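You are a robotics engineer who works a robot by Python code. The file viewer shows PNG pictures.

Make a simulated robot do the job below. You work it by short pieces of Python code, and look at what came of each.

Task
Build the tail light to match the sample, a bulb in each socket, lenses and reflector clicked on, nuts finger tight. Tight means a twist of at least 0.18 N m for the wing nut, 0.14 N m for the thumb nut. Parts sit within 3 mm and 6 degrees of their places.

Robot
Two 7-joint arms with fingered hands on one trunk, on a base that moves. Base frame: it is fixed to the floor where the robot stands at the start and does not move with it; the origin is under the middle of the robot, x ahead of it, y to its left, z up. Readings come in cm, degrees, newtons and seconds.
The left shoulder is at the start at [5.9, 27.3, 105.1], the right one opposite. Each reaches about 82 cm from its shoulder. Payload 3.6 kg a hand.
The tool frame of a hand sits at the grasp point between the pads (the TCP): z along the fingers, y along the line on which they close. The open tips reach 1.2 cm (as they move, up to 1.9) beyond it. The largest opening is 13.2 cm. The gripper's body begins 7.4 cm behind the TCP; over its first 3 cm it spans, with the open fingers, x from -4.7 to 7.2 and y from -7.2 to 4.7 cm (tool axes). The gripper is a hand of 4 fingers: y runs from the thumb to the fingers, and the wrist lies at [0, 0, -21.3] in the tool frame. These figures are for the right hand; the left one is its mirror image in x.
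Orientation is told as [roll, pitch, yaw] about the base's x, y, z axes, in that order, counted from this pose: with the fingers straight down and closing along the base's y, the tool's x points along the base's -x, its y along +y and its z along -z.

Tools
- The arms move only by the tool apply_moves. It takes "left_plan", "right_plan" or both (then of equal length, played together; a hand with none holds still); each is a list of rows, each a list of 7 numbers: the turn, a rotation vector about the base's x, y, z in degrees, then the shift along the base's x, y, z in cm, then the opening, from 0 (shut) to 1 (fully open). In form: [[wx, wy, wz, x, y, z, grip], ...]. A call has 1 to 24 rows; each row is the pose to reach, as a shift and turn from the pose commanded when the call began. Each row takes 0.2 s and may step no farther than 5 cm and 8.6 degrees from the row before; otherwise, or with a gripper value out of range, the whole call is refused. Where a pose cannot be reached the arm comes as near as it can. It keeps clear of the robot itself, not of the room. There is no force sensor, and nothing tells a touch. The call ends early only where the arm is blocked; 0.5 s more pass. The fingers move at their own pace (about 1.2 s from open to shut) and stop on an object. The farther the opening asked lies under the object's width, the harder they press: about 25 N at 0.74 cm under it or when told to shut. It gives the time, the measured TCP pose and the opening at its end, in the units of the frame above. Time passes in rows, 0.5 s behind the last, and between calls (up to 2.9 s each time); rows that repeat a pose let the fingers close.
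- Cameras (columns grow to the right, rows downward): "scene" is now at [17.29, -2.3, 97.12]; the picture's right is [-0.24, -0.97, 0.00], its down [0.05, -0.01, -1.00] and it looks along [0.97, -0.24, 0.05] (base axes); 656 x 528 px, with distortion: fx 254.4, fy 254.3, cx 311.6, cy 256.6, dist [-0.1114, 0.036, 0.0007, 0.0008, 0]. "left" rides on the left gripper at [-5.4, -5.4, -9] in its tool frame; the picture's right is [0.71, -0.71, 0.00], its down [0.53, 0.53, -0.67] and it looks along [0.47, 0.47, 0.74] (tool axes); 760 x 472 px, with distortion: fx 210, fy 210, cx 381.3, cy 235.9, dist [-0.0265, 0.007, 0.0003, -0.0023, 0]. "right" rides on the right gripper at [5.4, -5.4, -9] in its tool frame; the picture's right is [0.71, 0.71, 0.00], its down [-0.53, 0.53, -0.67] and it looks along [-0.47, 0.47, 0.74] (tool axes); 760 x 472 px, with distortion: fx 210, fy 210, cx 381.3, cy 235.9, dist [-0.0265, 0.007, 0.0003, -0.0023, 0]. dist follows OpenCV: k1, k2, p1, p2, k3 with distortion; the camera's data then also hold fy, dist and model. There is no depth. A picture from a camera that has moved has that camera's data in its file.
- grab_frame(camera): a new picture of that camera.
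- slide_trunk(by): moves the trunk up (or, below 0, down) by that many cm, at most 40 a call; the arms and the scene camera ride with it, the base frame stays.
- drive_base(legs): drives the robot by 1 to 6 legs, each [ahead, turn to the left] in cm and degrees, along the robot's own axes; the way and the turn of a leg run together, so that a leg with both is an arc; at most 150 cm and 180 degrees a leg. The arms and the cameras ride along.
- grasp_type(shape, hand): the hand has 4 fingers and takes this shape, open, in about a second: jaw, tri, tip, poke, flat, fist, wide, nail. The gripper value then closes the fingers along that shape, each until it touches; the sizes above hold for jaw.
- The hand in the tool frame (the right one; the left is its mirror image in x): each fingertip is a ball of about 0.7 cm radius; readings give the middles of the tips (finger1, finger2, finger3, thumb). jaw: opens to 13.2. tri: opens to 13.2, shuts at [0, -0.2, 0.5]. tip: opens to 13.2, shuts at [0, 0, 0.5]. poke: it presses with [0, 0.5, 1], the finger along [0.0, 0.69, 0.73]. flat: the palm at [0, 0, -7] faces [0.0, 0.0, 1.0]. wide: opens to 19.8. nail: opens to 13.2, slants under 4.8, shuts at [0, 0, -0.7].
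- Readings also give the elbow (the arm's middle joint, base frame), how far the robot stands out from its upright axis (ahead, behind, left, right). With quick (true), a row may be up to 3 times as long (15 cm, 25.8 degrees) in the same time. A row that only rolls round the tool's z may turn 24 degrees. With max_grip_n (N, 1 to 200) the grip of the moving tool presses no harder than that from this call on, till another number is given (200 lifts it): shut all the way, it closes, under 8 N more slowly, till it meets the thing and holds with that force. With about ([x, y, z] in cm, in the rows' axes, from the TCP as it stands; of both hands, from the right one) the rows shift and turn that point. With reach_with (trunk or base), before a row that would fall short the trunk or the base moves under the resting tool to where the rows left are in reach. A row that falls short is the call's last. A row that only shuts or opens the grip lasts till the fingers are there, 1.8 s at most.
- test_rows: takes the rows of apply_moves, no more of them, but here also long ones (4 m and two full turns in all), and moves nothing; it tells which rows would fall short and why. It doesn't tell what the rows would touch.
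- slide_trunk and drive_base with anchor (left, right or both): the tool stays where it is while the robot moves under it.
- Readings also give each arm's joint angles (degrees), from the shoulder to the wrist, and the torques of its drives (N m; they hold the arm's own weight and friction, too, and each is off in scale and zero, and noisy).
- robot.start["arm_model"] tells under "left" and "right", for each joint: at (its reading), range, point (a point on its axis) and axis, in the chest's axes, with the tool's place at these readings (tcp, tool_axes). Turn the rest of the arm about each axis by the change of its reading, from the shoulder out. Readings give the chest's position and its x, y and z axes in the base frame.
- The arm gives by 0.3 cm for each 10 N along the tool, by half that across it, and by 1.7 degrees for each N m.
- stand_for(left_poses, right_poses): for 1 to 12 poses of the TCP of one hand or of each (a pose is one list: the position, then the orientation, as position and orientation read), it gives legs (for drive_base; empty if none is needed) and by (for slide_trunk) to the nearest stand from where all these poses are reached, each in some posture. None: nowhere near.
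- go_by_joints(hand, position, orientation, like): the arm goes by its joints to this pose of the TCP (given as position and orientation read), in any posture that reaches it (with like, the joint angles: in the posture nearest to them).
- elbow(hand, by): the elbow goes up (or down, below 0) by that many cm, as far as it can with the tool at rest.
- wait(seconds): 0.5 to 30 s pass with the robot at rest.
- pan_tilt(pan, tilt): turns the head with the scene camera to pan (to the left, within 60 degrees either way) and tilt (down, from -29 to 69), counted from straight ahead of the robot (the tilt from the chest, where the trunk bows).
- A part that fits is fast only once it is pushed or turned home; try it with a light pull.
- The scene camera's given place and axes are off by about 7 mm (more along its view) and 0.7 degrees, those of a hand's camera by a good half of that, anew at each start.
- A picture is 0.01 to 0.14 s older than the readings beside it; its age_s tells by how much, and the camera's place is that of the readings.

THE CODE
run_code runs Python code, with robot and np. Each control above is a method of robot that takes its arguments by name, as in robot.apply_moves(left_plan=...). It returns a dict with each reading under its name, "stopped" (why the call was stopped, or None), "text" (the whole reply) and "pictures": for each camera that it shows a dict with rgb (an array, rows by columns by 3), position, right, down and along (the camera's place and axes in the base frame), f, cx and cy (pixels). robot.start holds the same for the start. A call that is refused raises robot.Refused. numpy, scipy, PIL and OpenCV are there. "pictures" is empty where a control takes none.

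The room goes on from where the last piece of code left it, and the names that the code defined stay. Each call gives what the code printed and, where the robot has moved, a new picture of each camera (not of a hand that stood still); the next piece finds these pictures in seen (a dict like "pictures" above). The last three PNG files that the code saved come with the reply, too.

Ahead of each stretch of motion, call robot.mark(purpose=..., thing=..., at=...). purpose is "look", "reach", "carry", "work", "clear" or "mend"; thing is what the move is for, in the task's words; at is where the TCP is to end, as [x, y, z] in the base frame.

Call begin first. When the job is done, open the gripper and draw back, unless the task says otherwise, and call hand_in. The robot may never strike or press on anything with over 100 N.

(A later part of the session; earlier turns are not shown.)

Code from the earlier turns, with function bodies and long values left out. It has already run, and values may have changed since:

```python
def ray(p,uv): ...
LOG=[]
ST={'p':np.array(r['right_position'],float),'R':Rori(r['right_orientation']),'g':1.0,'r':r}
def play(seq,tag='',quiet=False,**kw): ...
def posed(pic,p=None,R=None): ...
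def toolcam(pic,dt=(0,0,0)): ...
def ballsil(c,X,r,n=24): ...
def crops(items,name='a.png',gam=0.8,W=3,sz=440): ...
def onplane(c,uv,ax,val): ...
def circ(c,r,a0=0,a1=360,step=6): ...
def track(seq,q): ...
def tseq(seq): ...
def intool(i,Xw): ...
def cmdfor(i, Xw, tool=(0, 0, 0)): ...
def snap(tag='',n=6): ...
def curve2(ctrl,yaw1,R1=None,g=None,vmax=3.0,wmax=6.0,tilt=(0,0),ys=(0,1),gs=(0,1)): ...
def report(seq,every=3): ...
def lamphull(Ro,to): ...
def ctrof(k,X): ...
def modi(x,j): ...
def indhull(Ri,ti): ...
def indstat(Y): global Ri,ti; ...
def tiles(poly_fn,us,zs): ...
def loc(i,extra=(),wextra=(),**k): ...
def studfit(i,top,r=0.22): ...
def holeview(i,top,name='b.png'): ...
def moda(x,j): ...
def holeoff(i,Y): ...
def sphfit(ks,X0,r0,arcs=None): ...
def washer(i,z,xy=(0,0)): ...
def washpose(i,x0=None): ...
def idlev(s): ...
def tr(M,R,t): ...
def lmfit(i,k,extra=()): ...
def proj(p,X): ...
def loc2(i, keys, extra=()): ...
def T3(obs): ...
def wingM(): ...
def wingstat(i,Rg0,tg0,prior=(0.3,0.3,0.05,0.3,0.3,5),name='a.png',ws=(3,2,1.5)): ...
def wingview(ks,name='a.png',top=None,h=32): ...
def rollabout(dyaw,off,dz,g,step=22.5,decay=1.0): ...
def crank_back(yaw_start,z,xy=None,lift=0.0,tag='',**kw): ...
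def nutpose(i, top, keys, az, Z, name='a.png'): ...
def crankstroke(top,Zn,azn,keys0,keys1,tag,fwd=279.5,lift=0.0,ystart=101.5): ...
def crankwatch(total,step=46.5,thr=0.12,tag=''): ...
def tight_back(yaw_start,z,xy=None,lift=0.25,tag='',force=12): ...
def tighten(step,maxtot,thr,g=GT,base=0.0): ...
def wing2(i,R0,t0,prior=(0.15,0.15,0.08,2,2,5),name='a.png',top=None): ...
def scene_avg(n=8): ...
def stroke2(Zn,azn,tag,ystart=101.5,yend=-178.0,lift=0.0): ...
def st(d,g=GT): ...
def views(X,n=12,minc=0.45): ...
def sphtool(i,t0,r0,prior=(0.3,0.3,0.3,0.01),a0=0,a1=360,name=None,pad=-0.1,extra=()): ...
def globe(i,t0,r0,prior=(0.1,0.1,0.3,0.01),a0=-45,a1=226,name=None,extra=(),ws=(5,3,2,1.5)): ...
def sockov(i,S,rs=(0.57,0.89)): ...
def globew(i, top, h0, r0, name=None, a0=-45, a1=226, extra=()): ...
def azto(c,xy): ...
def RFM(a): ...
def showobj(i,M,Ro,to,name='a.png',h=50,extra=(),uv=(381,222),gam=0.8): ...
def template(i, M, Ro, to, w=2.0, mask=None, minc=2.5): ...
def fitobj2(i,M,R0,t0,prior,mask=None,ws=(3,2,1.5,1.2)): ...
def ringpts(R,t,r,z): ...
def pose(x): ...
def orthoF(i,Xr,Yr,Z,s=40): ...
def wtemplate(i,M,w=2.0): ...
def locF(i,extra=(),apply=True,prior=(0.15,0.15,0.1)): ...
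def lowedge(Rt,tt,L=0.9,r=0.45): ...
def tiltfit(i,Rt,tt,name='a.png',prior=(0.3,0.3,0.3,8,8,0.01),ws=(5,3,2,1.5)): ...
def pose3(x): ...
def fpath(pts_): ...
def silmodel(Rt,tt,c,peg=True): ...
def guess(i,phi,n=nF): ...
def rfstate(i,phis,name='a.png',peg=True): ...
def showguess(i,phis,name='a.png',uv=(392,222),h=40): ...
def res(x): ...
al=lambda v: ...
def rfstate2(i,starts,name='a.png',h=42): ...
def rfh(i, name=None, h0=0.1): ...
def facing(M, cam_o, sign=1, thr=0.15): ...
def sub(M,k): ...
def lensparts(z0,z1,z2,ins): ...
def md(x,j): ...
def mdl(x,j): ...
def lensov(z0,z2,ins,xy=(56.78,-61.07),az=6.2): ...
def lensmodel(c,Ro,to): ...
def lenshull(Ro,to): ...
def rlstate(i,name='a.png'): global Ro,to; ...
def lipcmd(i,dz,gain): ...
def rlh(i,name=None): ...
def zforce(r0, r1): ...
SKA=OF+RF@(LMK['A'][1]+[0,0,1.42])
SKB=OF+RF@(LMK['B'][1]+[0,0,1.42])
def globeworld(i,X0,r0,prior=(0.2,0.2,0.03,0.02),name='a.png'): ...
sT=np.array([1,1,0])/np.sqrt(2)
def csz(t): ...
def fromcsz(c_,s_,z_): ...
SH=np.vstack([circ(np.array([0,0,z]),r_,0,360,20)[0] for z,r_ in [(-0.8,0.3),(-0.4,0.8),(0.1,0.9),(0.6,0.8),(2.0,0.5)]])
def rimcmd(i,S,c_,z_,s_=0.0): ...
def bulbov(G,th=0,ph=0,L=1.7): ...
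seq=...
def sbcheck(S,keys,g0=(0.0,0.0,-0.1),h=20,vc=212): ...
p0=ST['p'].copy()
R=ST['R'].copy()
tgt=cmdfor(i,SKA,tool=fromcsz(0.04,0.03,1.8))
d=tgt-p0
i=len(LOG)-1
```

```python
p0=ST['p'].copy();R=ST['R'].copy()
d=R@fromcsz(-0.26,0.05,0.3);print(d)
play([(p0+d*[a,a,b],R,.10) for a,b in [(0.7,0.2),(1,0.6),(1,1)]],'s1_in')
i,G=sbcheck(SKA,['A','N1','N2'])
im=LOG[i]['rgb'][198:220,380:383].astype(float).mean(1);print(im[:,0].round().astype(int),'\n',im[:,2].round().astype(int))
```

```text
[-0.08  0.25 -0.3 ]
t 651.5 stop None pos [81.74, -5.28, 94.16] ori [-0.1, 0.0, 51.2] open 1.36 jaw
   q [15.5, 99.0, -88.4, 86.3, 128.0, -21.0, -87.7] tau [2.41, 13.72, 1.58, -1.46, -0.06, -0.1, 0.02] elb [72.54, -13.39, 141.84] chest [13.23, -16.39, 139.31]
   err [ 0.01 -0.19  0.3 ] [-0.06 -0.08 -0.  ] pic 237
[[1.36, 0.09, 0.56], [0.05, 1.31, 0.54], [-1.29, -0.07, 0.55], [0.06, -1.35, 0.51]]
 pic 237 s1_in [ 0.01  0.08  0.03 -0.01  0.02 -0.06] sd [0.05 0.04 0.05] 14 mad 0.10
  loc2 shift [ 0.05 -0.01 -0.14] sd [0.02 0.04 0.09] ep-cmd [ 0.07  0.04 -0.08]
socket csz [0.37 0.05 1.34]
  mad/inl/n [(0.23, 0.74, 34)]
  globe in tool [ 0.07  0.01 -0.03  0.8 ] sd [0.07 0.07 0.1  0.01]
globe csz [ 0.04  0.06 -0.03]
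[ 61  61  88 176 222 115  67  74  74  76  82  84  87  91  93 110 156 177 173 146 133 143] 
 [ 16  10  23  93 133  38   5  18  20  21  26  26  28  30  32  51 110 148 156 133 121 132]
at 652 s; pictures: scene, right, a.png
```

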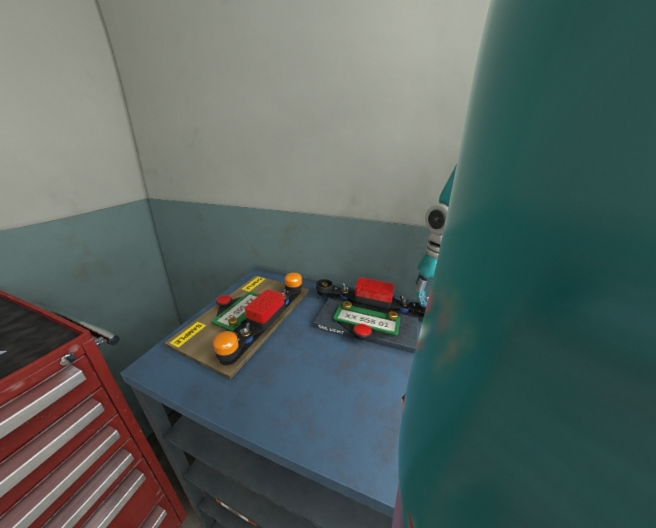

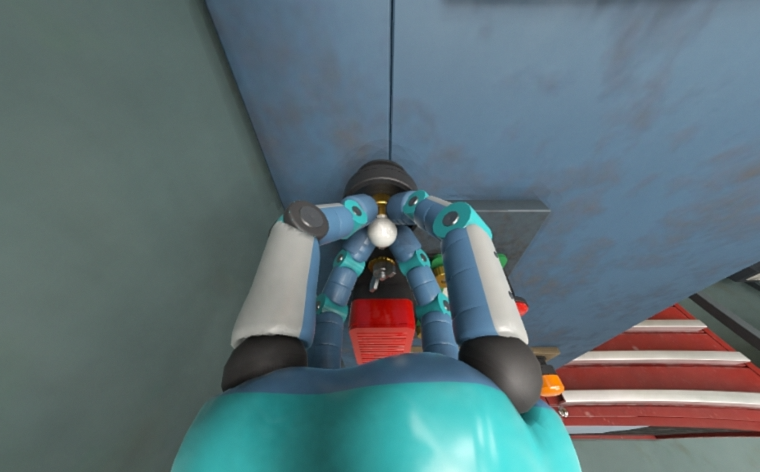

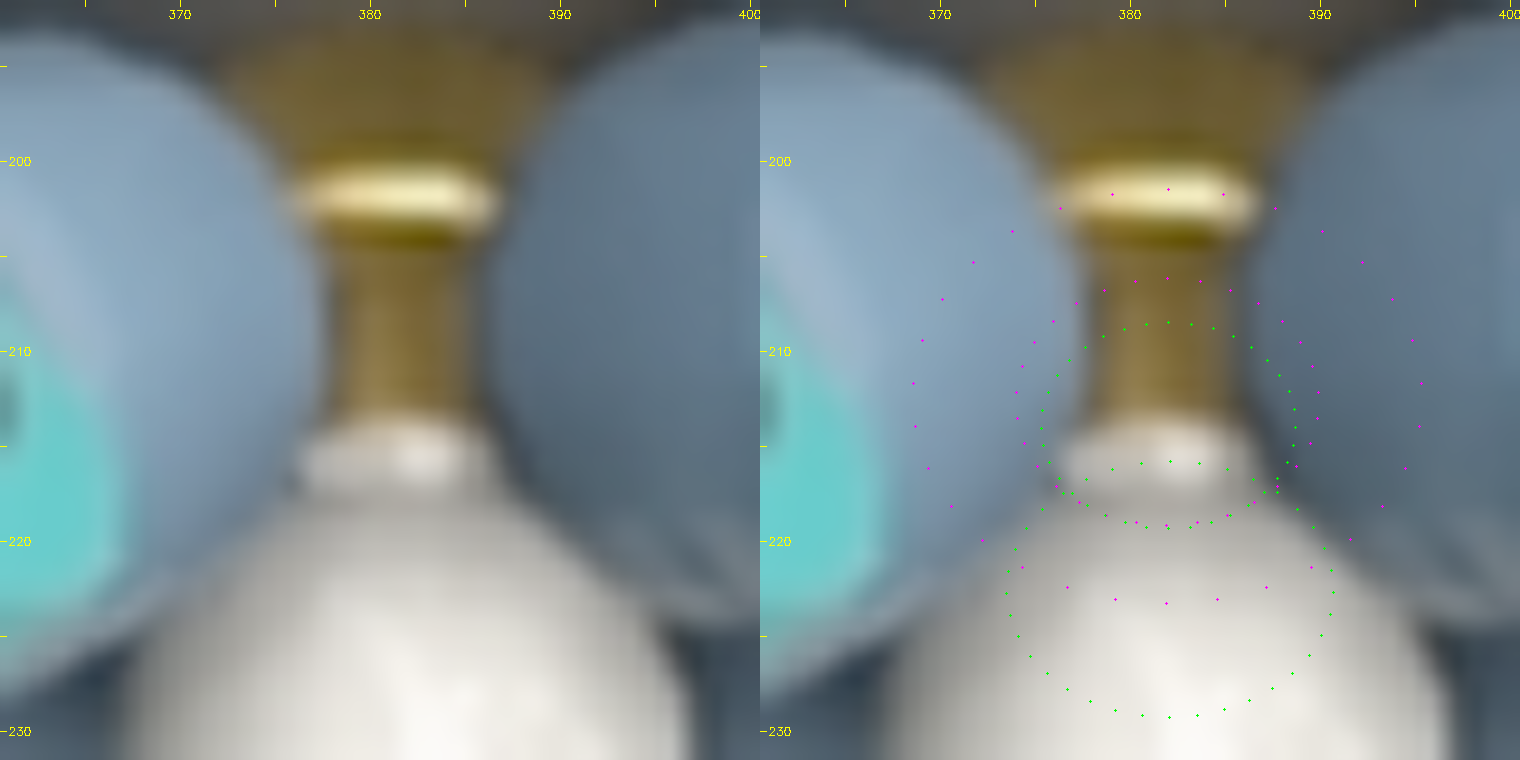

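```python
p0=ST['p'].copy();R=ST['R'].copy()
d=R@fromcsz(0.25,0.0,0.25);print(d)
play([(p0+d*[a,a,b],R,.10) for a,b in [(0.3,0.3),(0.7,0.6),(1,1)]],'s1_in2')
i,G=sbcheck(SKA,['A','N1','N2'])
im=LOG[i]['rgb'][198:220,380:383].astype(float).mean(1);print(im[:,0].round().astype(int),'\n',im[:,2].round().astype(int))
```

```text
[ 0.03 -0.25 -0.25]
t 652.5 stop None pos [81.72, -5.42, 93.89] ori [0.0, 0.0, 51.2] open 1.38 jaw
   q [15.1, 98.7, -88.4, 86.1, 128.3, -20.7, -88.1] tau [1.68, 14.36, 1.34, -1.18, -0.07, 0.0, 0.02] elb [72.52, -13.39, 141.34] chest [13.23, -16.36, 139.37]
   err [-0.03 -0.08  0.28] [ 0.  0. -0.] pic 238
[[1.36, 0.09, 0.56], [0.05, 1.31, 0.54], [-1.29, -0.07, 0.55], [0.06, -1.35, 0.51]]
 pic 238 s1_in2 [-0.01  0.08  0.06  0.02  0.04 -0.06] sd [0.05 0.04 0.05] 15 mad 0.12
  loc2 shift [-0.03 -0.12 -0.01] sd [0.03 0.03 0.05] ep-cmd [-0.03 -0.04  0.07]
socket csz [ 0.05 -0.06  1.24]
  mad/inl/n [(0.21, 0.82, 34)]
  globe in tool [ 0.06  0.01 -0.01  0.8 ] sd [0.06 0.06 0.09 0.01]
globe csz [ 0.04  0.05 -0.01]
[ 48  53  54  55  57  59  58  93 192 233 122  66  71  66  58  67 129 199 189 123 128 146] 
 [ 20  17  15  14  15  15   7  29 111 149  49   6  19  18  16  32 103 182 176 113 118 136]
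at 653 s; pictures: scene, a.png
```

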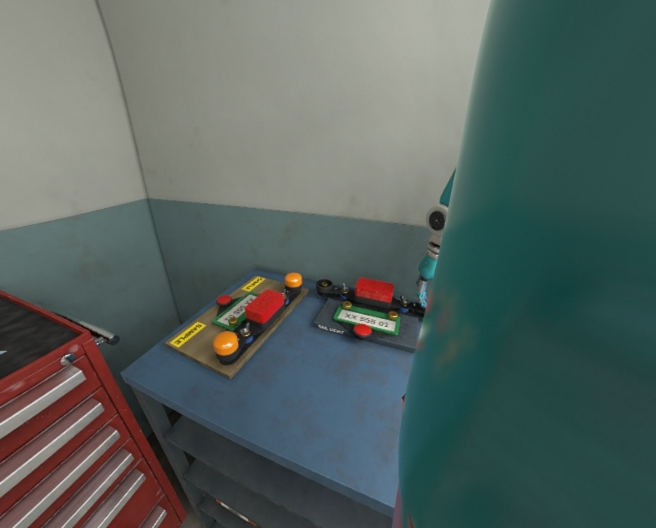

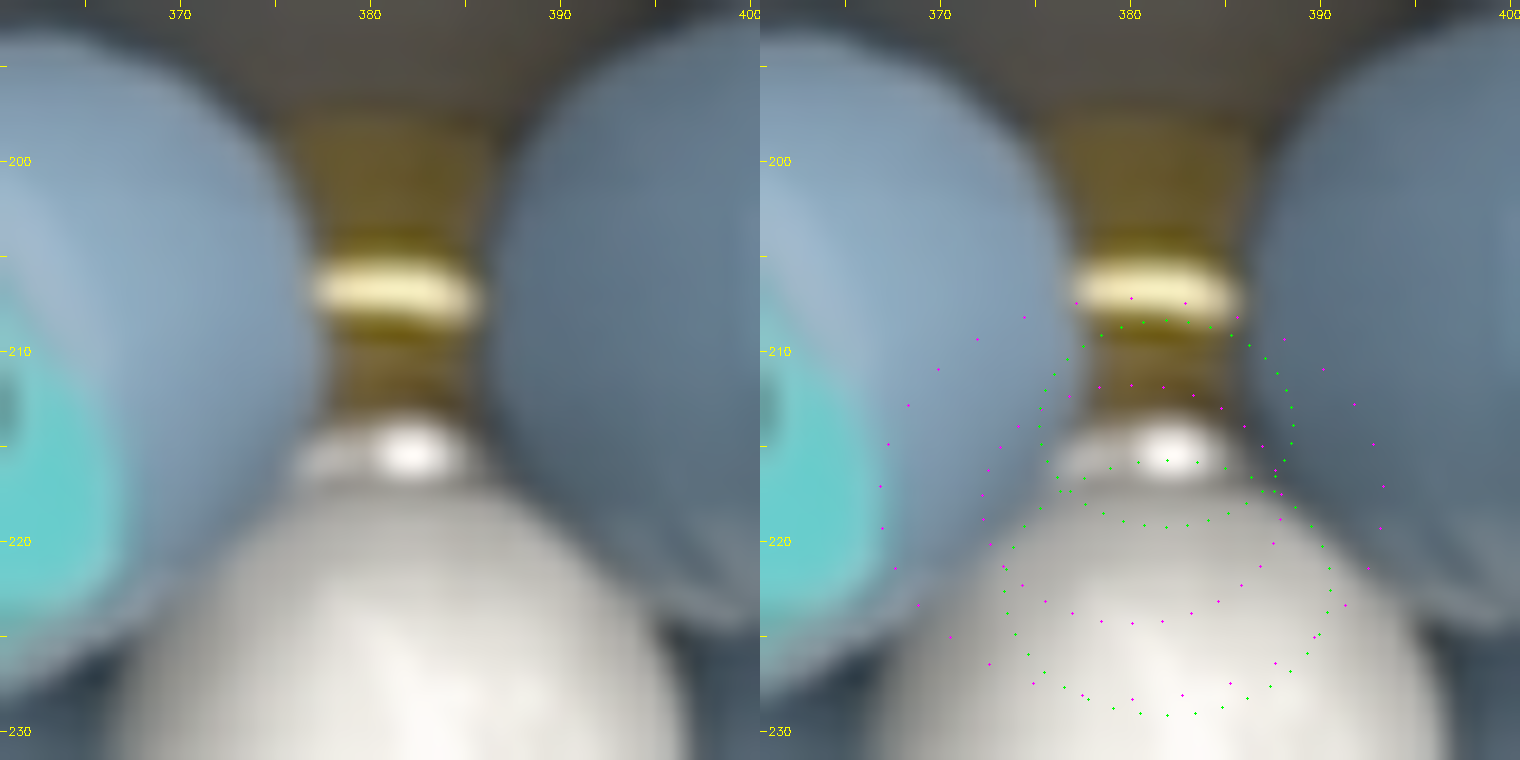

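```python
p0=ST['p'].copy();R=ST['R'].copy()
sh=R@fromcsz(0.0,-0.05,0)
robot.mark(purpose='clear',thing='first small bulb',at=[float(v) for v in p0+[0,0,2.4]])
play([(p0+sh+[0,0,dz],R,g_) for dz,g_ in [(0.08,.14),(0.15,.14),(0.33,.18),(0.4,.18),(0.9,.18),(1.7,.18),(2.4,.18)]],'s1_rel')
i=len(LOG)-1;print(ST['r']['right_fingertips'])
loc2(i,['A','N1','N2'],extra=[np.vstack([circ(intool(i,SKA)+[0,0,z],1.0,0,360,20)[0] for z in (-1.8,0)])])
X=globeworld(i,SKA+[0,0,0.9],0.8,prior=(0.03,0.03,0.4,0.02));print(X-SKA)
c=toolcam(LOG[i]);so=np.vstack([(circ(SKA,r_,0,360,12)[0]-LOG[i]['ep'])@LOG[i]['eR'] for r_ in (0.79,)])
crops([(LOG[i],(381,202),30),(LOG[i],(381,202),30,[proj(c,so),ballsil(c,intool(i,SKA+[0,0,0.87]),0.8)])],'a.png',W=2,sz=700,gam=0.7)
```

```text
t 655.3 stop None pos [81.73, -5.45, 96.34] ori [-0.1, -0.1, 51.2] open 2.48 jaw
   q [15.3, 102.9, -87.6, 89.8, 127.9, -21.9, -87.6] tau [1.73, 13.38, 1.84, -1.62, 0.1, -0.12, -0.08] elb [72.6, -13.68, 144.03] chest [13.22, -16.37, 139.37]
   err [-0.07 -0.12  0.33] [ 0.02 -0.14 -0.  ] pic 239
[[1.79, 0.04, 0.5], [-0.02, 1.91, 0.56], [-1.77, 0.04, 0.38], [0.06, -1.94, 0.57]]
 pic 239 s1_rel [-0.04  0.04  0.07 -0.01  0.08 -0.06] sd [0.04 0.04 0.05] 13 mad 0.17
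  loc2 shift [-0.01 -0.06 -0.  ] sd [0.01 0.02 0.03] ep-cmd [-0.06 -0.01  0.14]
  mad/inl/n [(0.12, 0.82, 34)]
  globe in tool [ 0.08 -0.06  2.79  0.85] sd [0.04 0.04 0.1  0.01]
  globe world [81.75 -5.44 93.35]
[-0.03 -0.02  0.92]
at 655 s; pictures: scene, right, a.png
```

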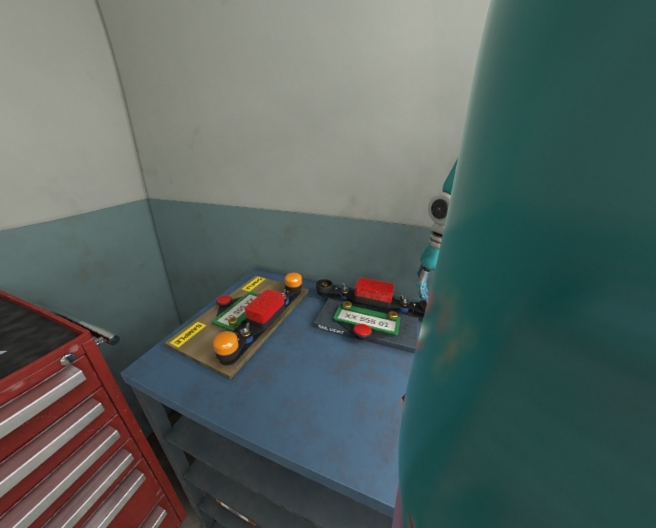

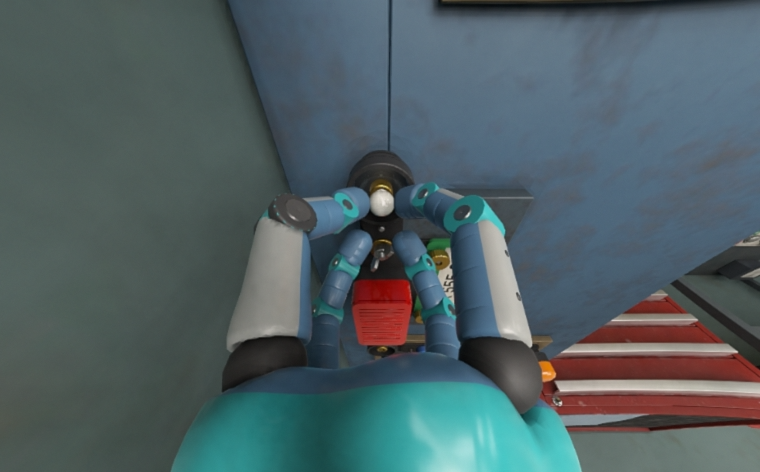

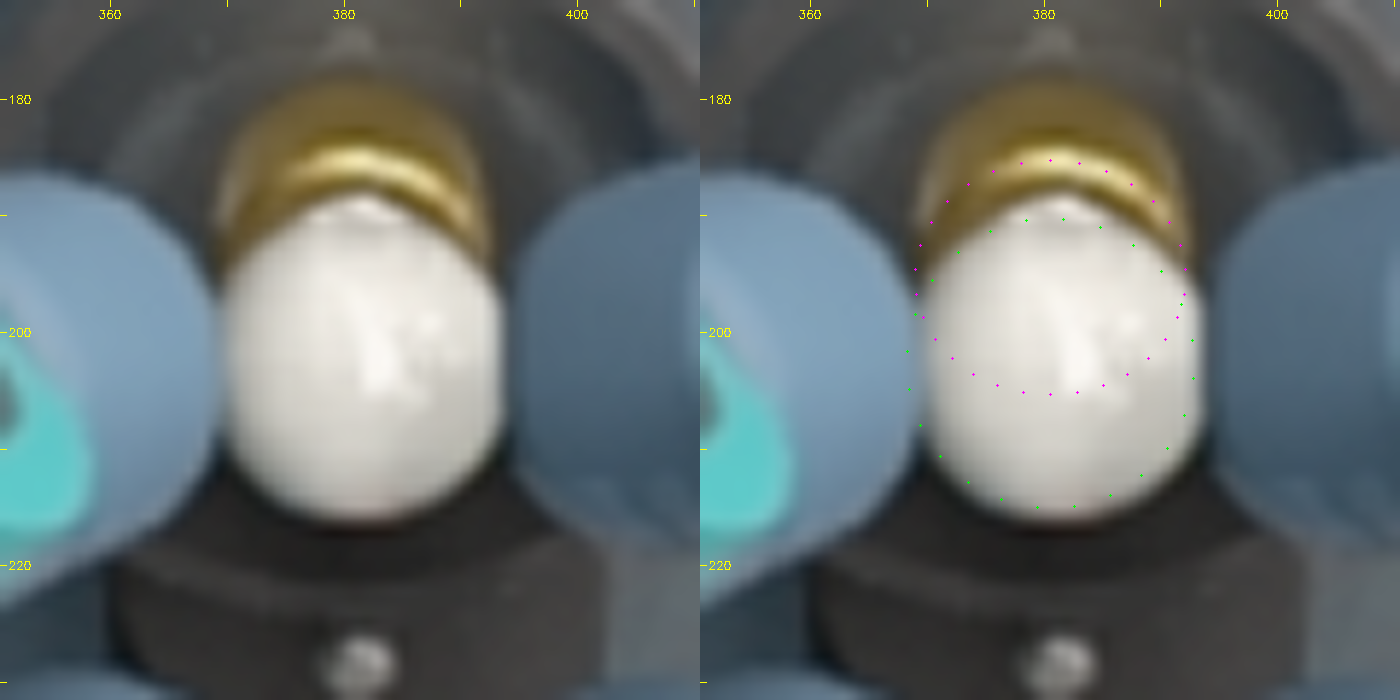

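```python
p0=ST['p'].copy();pe=np.array([56.75,-56.75,92.0])
seq=curve2([(p0[0],p0[1],99),(p0[0]-2,p0[1]+1.5,100),(60,3,100),(51,-20,100),(pe[0],pe[1]+2,99),(pe[0],pe[1],96),pe],0,g=0.19,vmax=3.6,gs=(0.2,0.3))
seq=[(p,R_,0.18 if g_<0.185 else 0.21) for p,R_,g_ in seq]
report(seq);print(np.array([s[0] for s in seq]).round(1))
T=track(seq,ST['r']['right_joint angles'])
if np.abs(np.diff(T[:,:7],axis=0)).max()<26 and tseq(seq) is True:
    robot.mark(purpose='reach',thing='second small bulb',at=[56.75,-56.75,90.66])
    play(seq,'s2_hover')
    i=len(LOG)-1
    X=globeworld(i,(56.73,-56.75,90.15),0.82);print(csz(intool(i,X)))
    crops([(LOG[i],(381,208),30)],'a.png',W=1,sz=700,gam=0.8)
```

```text
rows 21 test True maxstep [ 5.  6.  4. 10. 21.  5. 20.] wall [43.9 47.7] ikerr 0.01
[[  17.  105.  -88.   92.  125.  -22.  -84.    0.   72.  -14.  145.]
 [  19.  111.  -90.  117.   75.  -19.  -31.    0.   72.  -15.  148.]
 [  14.  112.  -99.  133.   14.  -21.   25.    0.   71.  -16.  149.]
 [   3.  107. -110.  138.  -31.  -34.   58.    0.   72.  -17.  146.]
 [ -12.   96. -116.  130.  -54.  -48.   73.    0.   73.  -20.  141.]
 [ -24.   83. -118.  115.  -66.  -58.   84.    0.   71.  -24.  135.]
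 [ -35.   68. -118.   91.  -72.  -64.   97.    0.   68.  -31.  130.]
 [ -37.   60. -117.   77.  -73.  -62.  103.    0.   65.  -33.  128.]]
[[ 81.2  -5.1  97.5]
 [ 78.   -4.6  98.7]
 [ 74.6  -5.1  99.2]
 [ 71.4  -6.4  99.4]
 [ 68.5  -8.3  99.6]
 [ 66.1 -10.7  99.6]
 [ 64.  -13.5  99.6]
 [ 62.2 -16.5  99.5]
 [ 60.8 -19.6  99.4]
 [ 59.6 -22.9  99.3]
 [ 58.6 -26.2  99.1]
 [ 57.8 -29.6  98.9]
 [ 57.2 -33.   98.7]
 [ 56.8 -36.5  98.4]
 [ 56.5 -39.9  98.1]
 [ 56.3 -43.4  97.7]
 [ 56.2 -46.8  97.2]
 [ 56.3 -50.2  96.5]
 [ 56.5 -53.5  95.6]
 [ 56.7 -56.4  93.7]
 [ 56.8 -56.8  92. ]]
t 660.0 stop None pos [56.79, -56.81, 92.3] ori [0.0, 0.0, 51.1] open 2.87 jaw
   q [-35.3, 59.7, -120.4, 77.2, -71.5, -64.1, 103.8] tau [-9.65, 9.2, -4.51, 1.71, 0.11, 0.07, -0.09] elb [65.09, -32.65, 127.18] chest [13.22, -16.4, 139.41]
   err [ 0.04 -0.06  0.3 ] [ 0.   0.  -0.1] pic 240
  mad/inl/n [(0.07, 1.0, 36)]
  globe in tool [ 0.13 -0.1   1.88  0.84] sd [0.02 0.02 0.03 0.  ]
  globe world [ 56.75 -56.87  90.15]
[0.16 0.02 1.88]
at 660 s; pictures: scene, right, a.png
```

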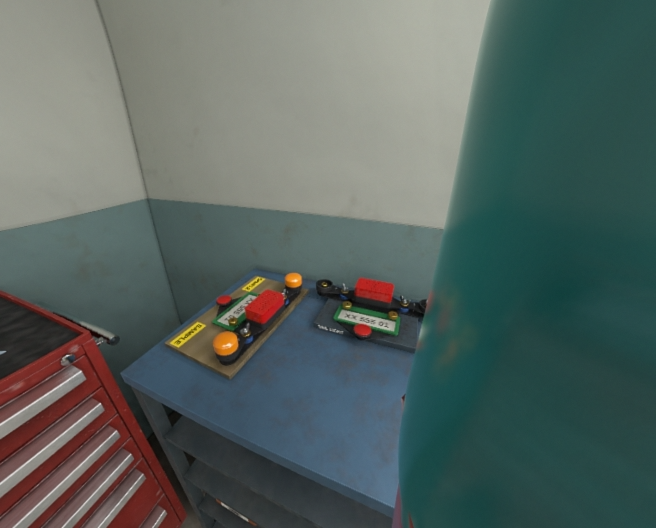

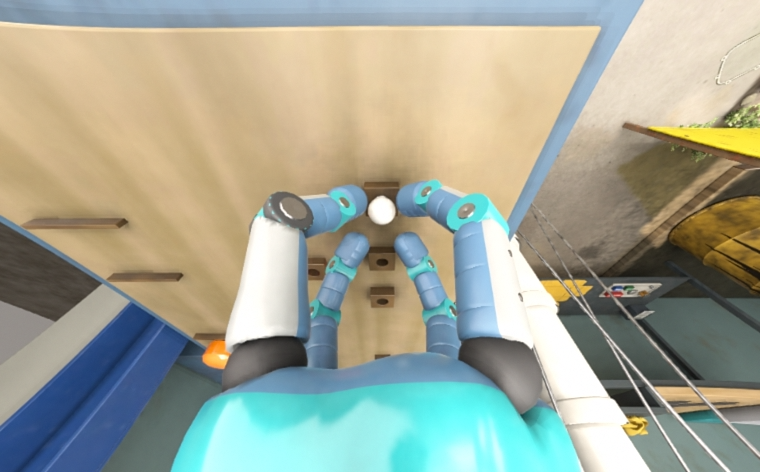

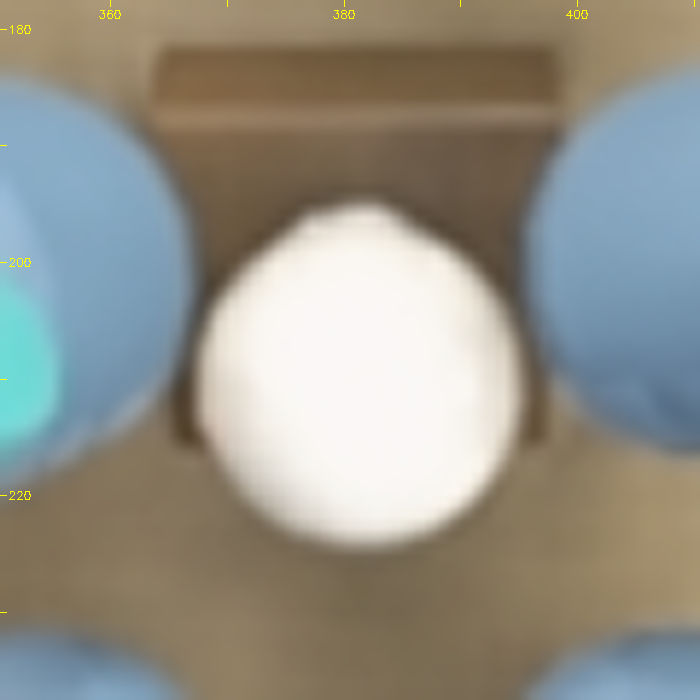

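```python
i=240;c=posed(LOG[i])
B=onplane(c,(381,181.4),2,88.45);d=ray(c,(381,187.0))[0];t=np.linalg.norm((B-c['position'])[:2])/np.linalg.norm(d[:2]);print(c['position']+t*d)
P=[onplane(c,uv,2,89.25) for uv in [(363.5,187.3),(398.4,186.7),(397.2,215.3),(365.4,215.6)]]
print([round(np.linalg.norm(P[j]-P[j-1]),2) for j in range(4)],csz(intool(i,np.mean(P,0))),LOG[i]['ep']-LOG[i]['cp0'])
p0=ST['p'].copy();R=ST['R'].copy()
d=R@fromcsz(0.08,0.0,0);d[2]=90.64-p0[2];print(d)
play([(p0+d*[a,a,b],R,0.21) for a,b in [(0.6,0.3),(1,0.65),(1,0.9),(1,1)]],'s2_low')
i=len(LOG)-1;print(ST['r']['right_fingertips'])
X=globeworld(i,(56.75,-56.85,90.15),0.82);print(csz(intool(i,X)))
crops([(LOG[i],(381,218),30)],'a.png',W=1,sz=700,gam=0.8)
```

```text
[ 56.88 -57.93  89.17]
[np.float64(2.16), np.float64(2.14), np.float64(2.18), np.float64(2.16)] [0.19 0.01 2.78] [0.   0.04 0.03]
[ 0.01 -0.08 -1.36]
t 661.2 stop None pos [56.74, -56.86, 90.99] ori [0.0, -0.1, 51.2] open 2.87 jaw
   q [-35.2, 58.0, -119.8, 74.5, -71.2, -62.8, 104.9] tau [-10.47, 8.4, -4.45, 1.14, 0.0, -0.1, 0.01] elb [64.42, -32.8, 126.41] chest [13.18, -16.34, 139.27]
   err [-0.02 -0.03  0.35] [ 0.08 -0.06 -0.  ] pic 241
[[2.16, -0.07, 0.47], [0.03, 2.08, 0.5], [-2.06, -0.03, 0.53], [0.04, -2.12, 0.55]]
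  mad/inl/n [(0.11, 1.0, 36)]
  globe in tool [0.09 0.01 0.54 0.84] sd [0.02 0.02 0.03 0.01]
  globe world [ 56.71 -56.84  90.15]
[0.05 0.07 0.54]
at 661 s; pictures: scene, right, a.png
```

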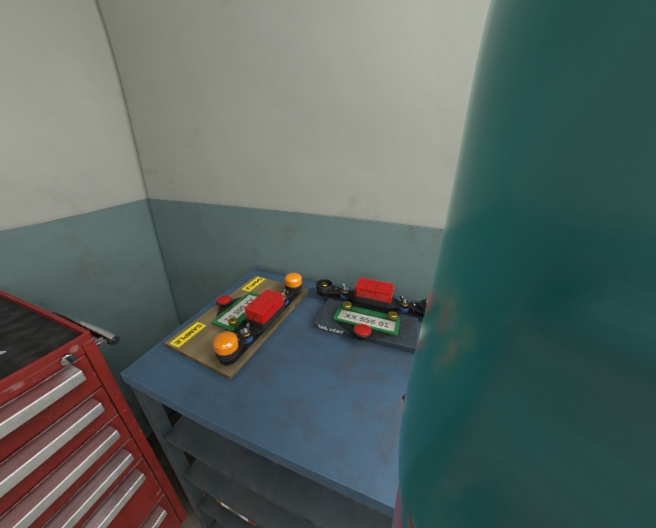

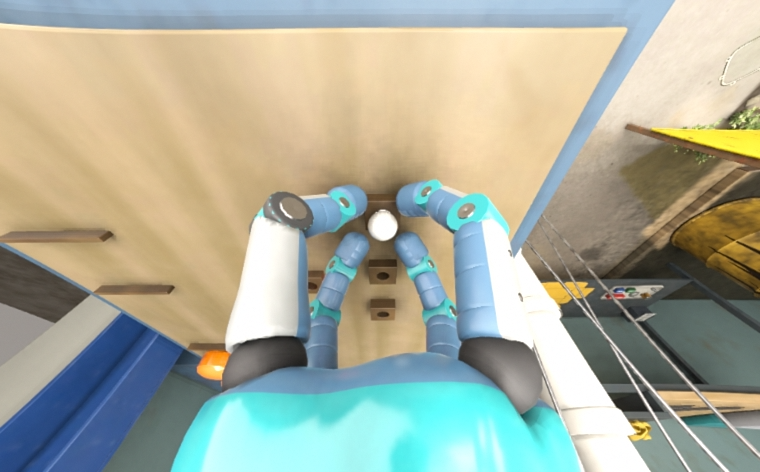

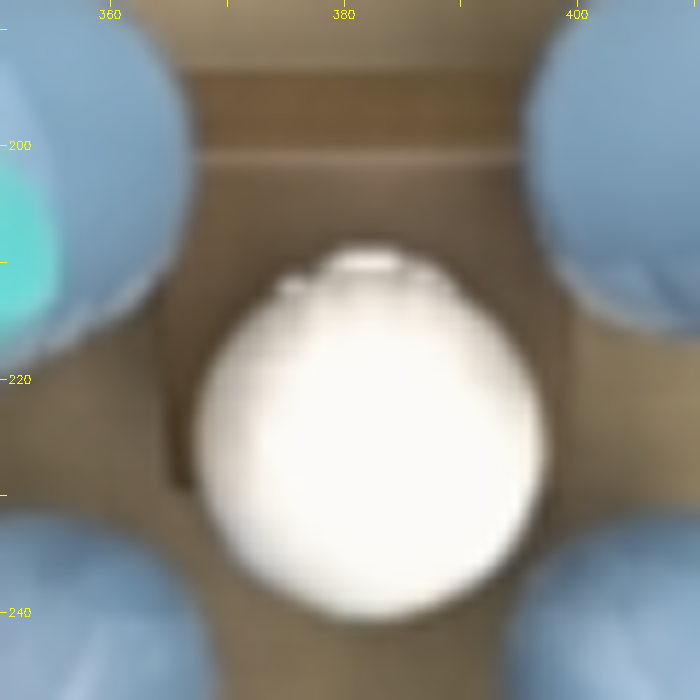

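```python
p0=ST['p'].copy();R=ST['R'].copy()
play([(p0,R,0.055)]*4,'s2_grip',max_grip_n=4)
i=len(LOG)-1;print(ST['r']['right_fingertips'])
G=globe(i,(0.03,0.0,0.2),0.82,prior=(0.05,0.05,0.5,0.02));print(csz(G))
crops([(LOG[i],(381,218),30)],'a.png',W=1,sz=700,gam=0.8)
```

```text
t 662.7 stop None pos [56.71, -56.87, 91.0] ori [0.0, -0.1, 51.2] open 1.64 jaw
   q [-35.2, 58.0, -119.8, 74.5, -71.2, -62.8, 104.9] tau [-10.05, 8.86, -4.6, 1.45, 0.03, -0.02, -0.01] elb [64.42, -32.8, 126.41] chest [13.18, -16.34, 139.27]
   err [-0.05 -0.04  0.36] [ 0.08 -0.06 -0.  ] pic 242
[[1.25, 0.01, 0.42], [0.0, 1.43, 0.44], [-1.29, -0.02, 0.43], [-0.06, -1.32, 0.36]]
  mad/inl/n [(0.1, 0.81, 31)]
  globe in tool [0.05 0.04 0.43 0.8 ] sd [0.06 0.06 0.1  0.01]
[0.01 0.06 0.43]
at 663 s; pictures: scene, right, a.png
```

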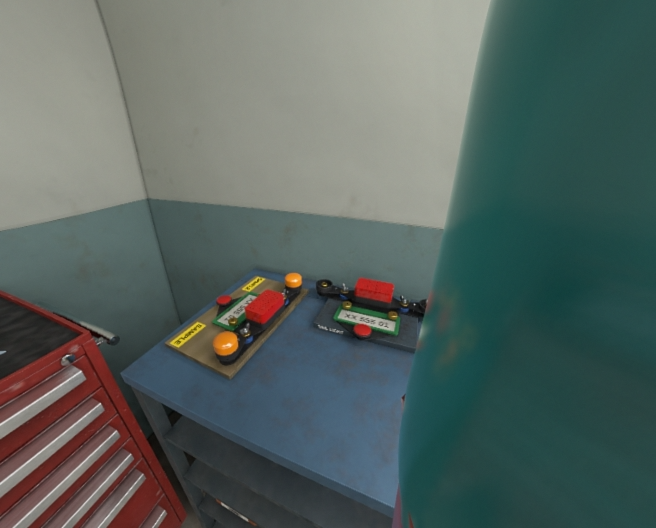

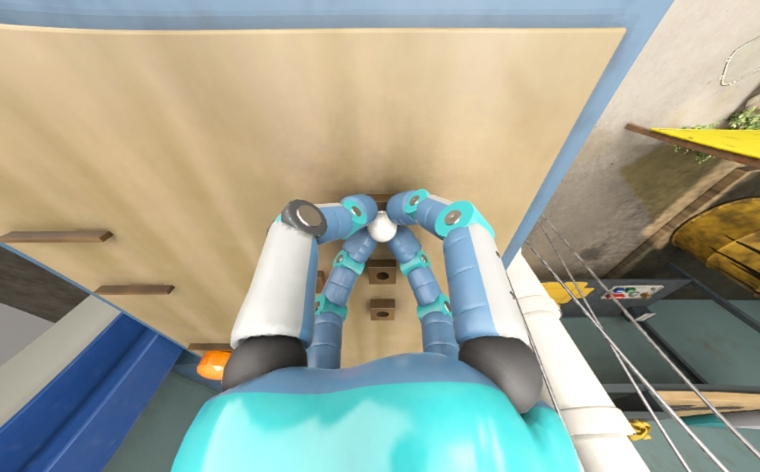

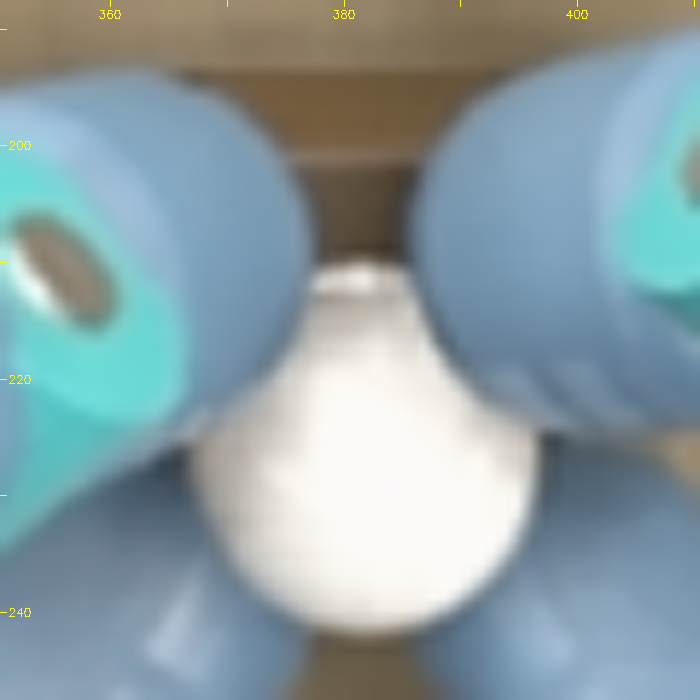

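```python
p0=ST['p'].copy();R=ST['R'].copy()
robot.mark(purpose='carry',thing='second small bulb',at=[78.7,22.35,93.7])
play([(p0+[0,0,dz],R,0.055) for dz in (0.2,0.5,0.9,1.4)],'s2_lift')
i=len(LOG)-1;print(ST['r']['right_fingertips'])
G=globe(i,(0.0,0.03,0.2),0.82,prior=(0.05,0.05,0.5,0.02));print(csz(G));c=toolcam(LOG[i])
crops([(LOG[i],(381,214),22),(LOG[i],(381,214),22,[proj(c,bulbov(G,L=1.7)),proj(c,bulbov(G,L=1.9))])],'a.png',W=2,sz=700,gam=0.8)
p0=ST['p'].copy();pe=np.array([SKB[0],SKB[1],SKB[2]+2.7])
seq=curve2([(p0[0],p0[1],97),(p0[0],p0[1]+3,100),(50,-20,100),(56,16,100),(pe[0]-1,pe[1],100.5),(pe[0],pe[1],98),pe],0,vmax=3.8)
report(seq);print(np.array([s[0] for s in seq]).round(1))
```

```text
t 663.9 stop None pos [56.94, -56.9, 92.53] ori [0.0, 0.0, 51.0] open 1.64 jaw
   q [-34.8, 59.4, -122.0, 77.0, -70.9, -65.0, 104.3] tau [-10.32, 8.69, -4.76, 1.25, -0.07, 0.03, 0.0] elb [64.99, -32.36, 127.05] chest [13.18, -16.33, 139.27]
   err [ 0.18 -0.07  0.49] [ 0.   0.  -0.2] pic 243
[[1.25, 0.01, 0.42], [0.0, 1.43, 0.44], [-1.29, -0.02, 0.43], [-0.06, -1.32, 0.36]]
  mad/inl/n [(0.15, 0.81, 32)]
  globe in tool [0.03 0.05 0.48 0.82] sd [0.05 0.05 0.08 0.01]
[-0.02  0.06  0.48]
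rows 25 test True maxstep [ 7.  7.  3. 16. 15.  4. 11.] wall [44.4 48.2] ikerr 0.01
[[ -35.   62. -122.   81.  -71.  -66.  103.    0.   66.  -32.  128.]
 [ -24.   78. -124.  110.  -68.  -64.   88.    0.   71.  -25.  133.]
 [ -10.   92. -123.  130.  -57.  -54.   75.    0.   72.  -20.  138.]
 [   8.  103. -119.  141.  -32.  -42.   58.    0.   72.  -17.  144.]
 [  27.  108. -112.  142.   10.  -34.   31.    0.   72.  -15.  146.]
 [  42.  105. -105.  131.   50.  -35.    2.    0.   72.  -13.  146.]
 [  52.   97. -101.  112.   79.  -39.  -22.    0.   72.   -8.  144.]
 [  54.   85.  -97.   84.  102.  -45.  -48.    0.   71.   -3.  140.]
 [  49.   70.  -92.   49.  117.  -51.  -72.    0.   68.    2.  133.]]
[[ 56.7 -56.5  93.9]
 [ 56.4 -53.5  96.1]
 [ 56.1 -49.9  97.1]
 [ 55.9 -46.2  97.8]
 [ 55.8 -42.5  98.2]
 [ 55.8 -38.8  98.6]
 [ 55.8 -35.   98.8]
 [ 56.  -31.2  99.1]
 [ 56.3 -27.5  99.2]
 [ 56.7 -23.8  99.4]
 [ 57.2 -20.   99.5]
 [ 57.8 -16.3  99.6]
 [ 58.5 -12.6  99.7]
 [ 59.4  -9.   99.7]
 [ 60.4  -5.3  99.7]
 [ 61.5  -1.7  99.7]
 [ 62.8   1.8  99.7]
 [ 64.3   5.2  99.7]
 [ 66.    8.6  99.6]
 [ 67.9  11.8  99.4]
 [ 70.1  14.9  99.2]
 [ 72.5  17.8  98.9]
 [ 75.2  20.3  98.3]
 [ 78.1  22.1  96.9]
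 [ 78.7  22.4  95.2]]
at 664 s; pictures: scene, right, a.png
```

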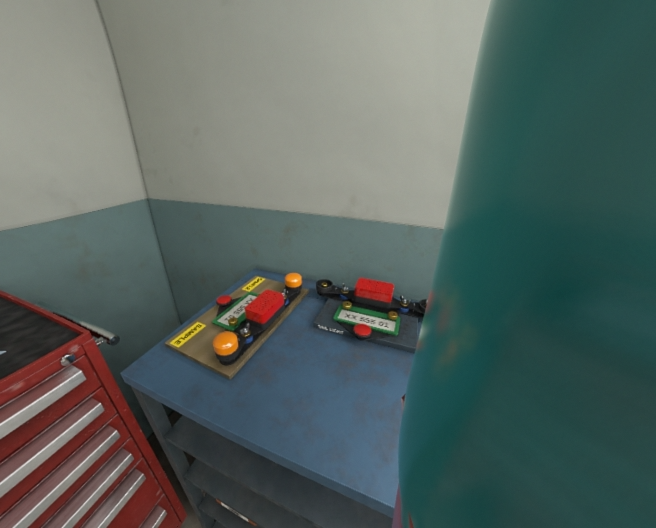

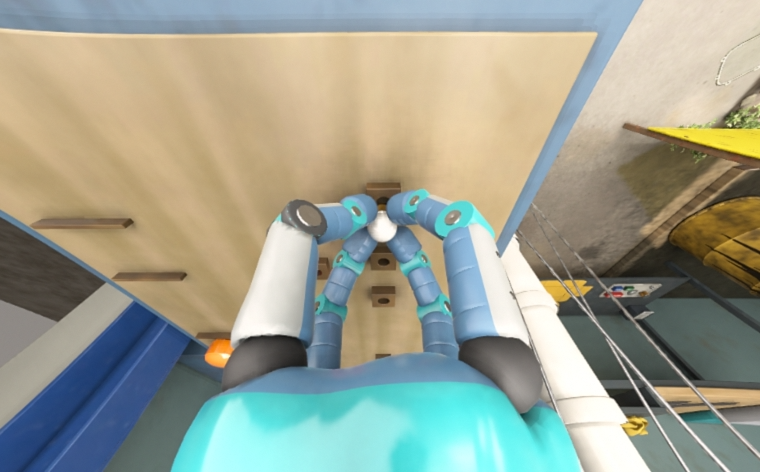

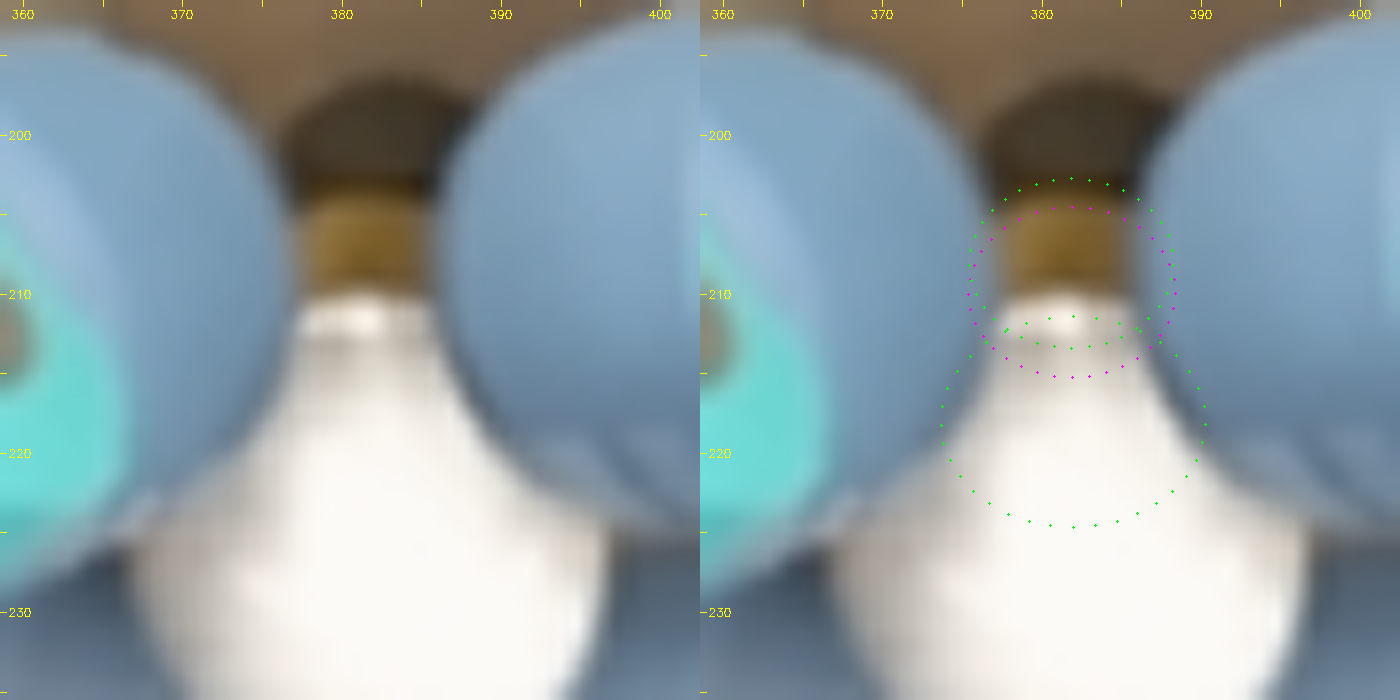

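```python
pe=np.array([SKB[0],SKB[1],SKB[2]+2.85])
seq=curve2([(p0[0],p0[1],97),(p0[0],p0[1]+3,100),(50,-20,100),(56,16,100),(pe[0]-1,pe[1],100.5),(pe[0],pe[1],98),pe],0,vmax=3.95)
print(len(seq),tseq(seq))
play(seq,'s2_over')
def bulbov(G,th=0,ph=0,L=1.8):
    a=fromcsz(np.sin(np.radians(th)),np.sin(np.radians(ph)),0);a[2]=np.sqrt(1-a@a)
    e1=np.cross(a,sT);e1/=np.linalg.norm(e1);e2=np.cross(a,e1);t=np.linspace(0,2*np.pi,36,endpoint=False)
    return np.vstack([G+a*l+r_*(np.outer(np.cos(t),e1)+np.outer(np.sin(t),e2)) for l,r_ in ((L,0.41),(0.92,0.55))])
SH=np.vstack([circ(np.array([0,0,z]),r_,0,360,20)[0] for z,r_ in [(-0.6,0.3),(-0.2,0.8),(0.3,0.9),(0.9,0.8),(2.3,0.5)]])
i,G=sbcheck(SKB,['B','N1','N2'],g0=(0,0,0.3),vc=208)
```

```text
24 True
t 669.3 stop None pos [78.62, 22.17, 95.56] ori [0.0, 0.0, 51.3] open 1.68 jaw
   q [46.2, 70.9, -85.8, 50.9, 111.7, -52.8, -70.3] tau [9.83, 11.29, 2.88, -1.17, -0.11, 0.01, 0.01] elb [68.25, 0.84, 133.69] chest [13.16, -16.24, 139.59]
   err [-0.08 -0.18  0.24] [0.  0.  0.1] pic 244
[[1.25, 0.01, 0.42], [-0.01, 1.24, 0.43], [-1.29, -0.02, 0.43], [-0.06, -1.32, 0.36]]
 pic 244 s2_over [-0.04 -0.15 -0.02 -0.07  0.    0.01] sd [0.02 0.02 0.03] 51 mad 0.27
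  loc2 shift [-0.01  0.1  -0.06] sd [0.01 0.   0.02] ep-cmd [-0.08 -0.12 -0.1 ]
socket csz [-0.12 -0.09  2.75]
  mad/inl/n [(0.16, 0.9, 31)]
  globe in tool [-0.01  0.1   0.56  0.75] sd [0.06 0.06 0.1  0.01]
globe csz [-0.08  0.07  0.56]
at 669 s; pictures: scene, right, a.png
```

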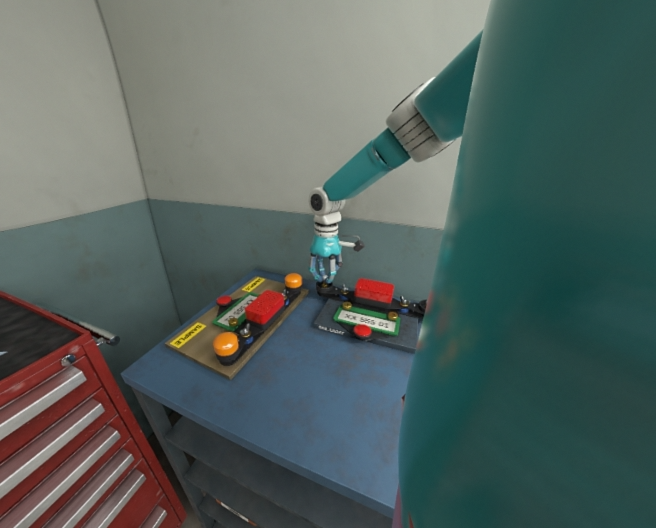

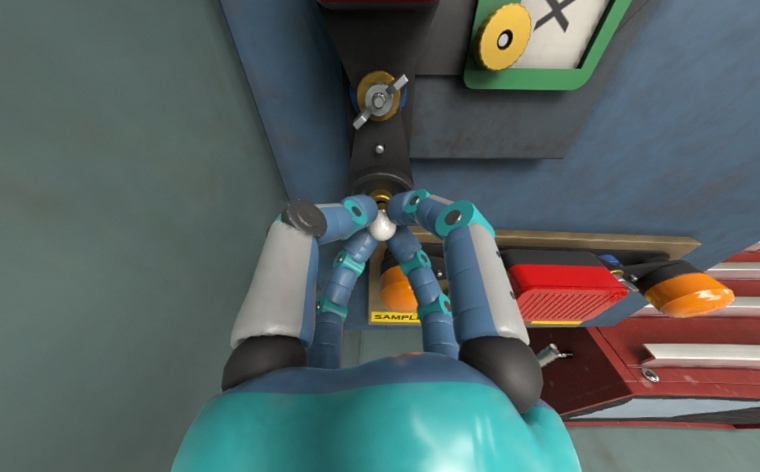

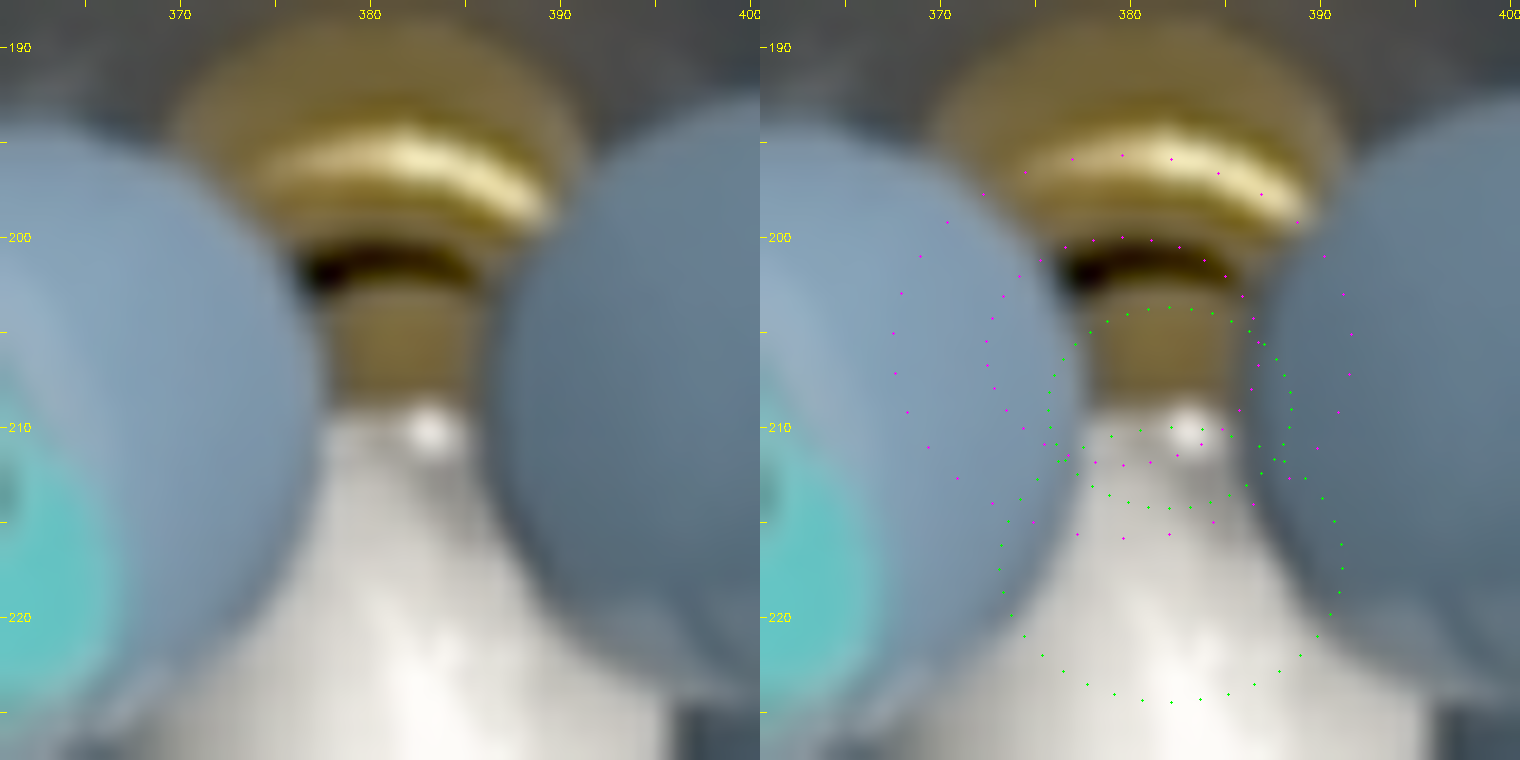

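```python
p0=ST['p'].copy();R=ST['R'].copy()
d=R@fromcsz(-0.15,-0.075,0.3);print(d)
play([(p0+d*[a,a,b],R,.055) for a,b in [(0.8,0.3),(1,1)]],'s2_near')
i,G=sbcheck(SKB,['B','N1','N2'],g0=(0,0,0.5),vc=208)
im=LOG[i]['rgb'][192:214,380:383].astype(float).mean(1);print(im[:,0].round().astype(int),'\n',im[:,2].round().astype(int))
```

```text
[ 0.06  0.16 -0.3 ]
t 670.3 stop None pos [78.71, 22.37, 95.4] ori [0.1, 0.0, 51.3] open 1.56 jaw
   q [46.2, 69.8, -85.5, 48.9, 112.0, -53.3, -71.2] tau [9.06, 11.13, 2.78, -1.49, -0.11, -0.02, 0.0] elb [68.04, 0.91, 132.96] chest [13.16, -16.22, 139.59]
   err [-0.05 -0.14  0.38] [0.06 0.08 0.1 ] pic 245
[[1.32, 0.1, 0.44], [-0.04, 1.3, 0.56], [-1.29, -0.02, 0.43], [-0.06, -1.32, 0.36]]
 pic 245 s2_near [-0.01  0.04 -0.02 -0.01  0.02 -0.03] sd [0.02 0.02 0.03] 54 mad 0.23
  loc2 shift [ 0.01  0.05 -0.05] sd [0.01 0.   0.01] ep-cmd [0.  0.1 0. ]
socket csz [0.25 0.09 2.55]
  mad/inl/n [(0.19, 0.84, 32)]
  globe in tool [0.04 0.04 0.55 0.76] sd [0.07 0.07 0.12 0.01]
globe csz [-0.    0.06  0.55]
[197 124  77  71  59  29   8   6   8  19  48  69  73  73  70  63  77 136 166 138 135 147] 
 [110  45  11  18  19   3   0   0   0   0  15  24  22  21  21  20  45 114 150 125 123 135]
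at 670 s; pictures: scene, right, a.png
```

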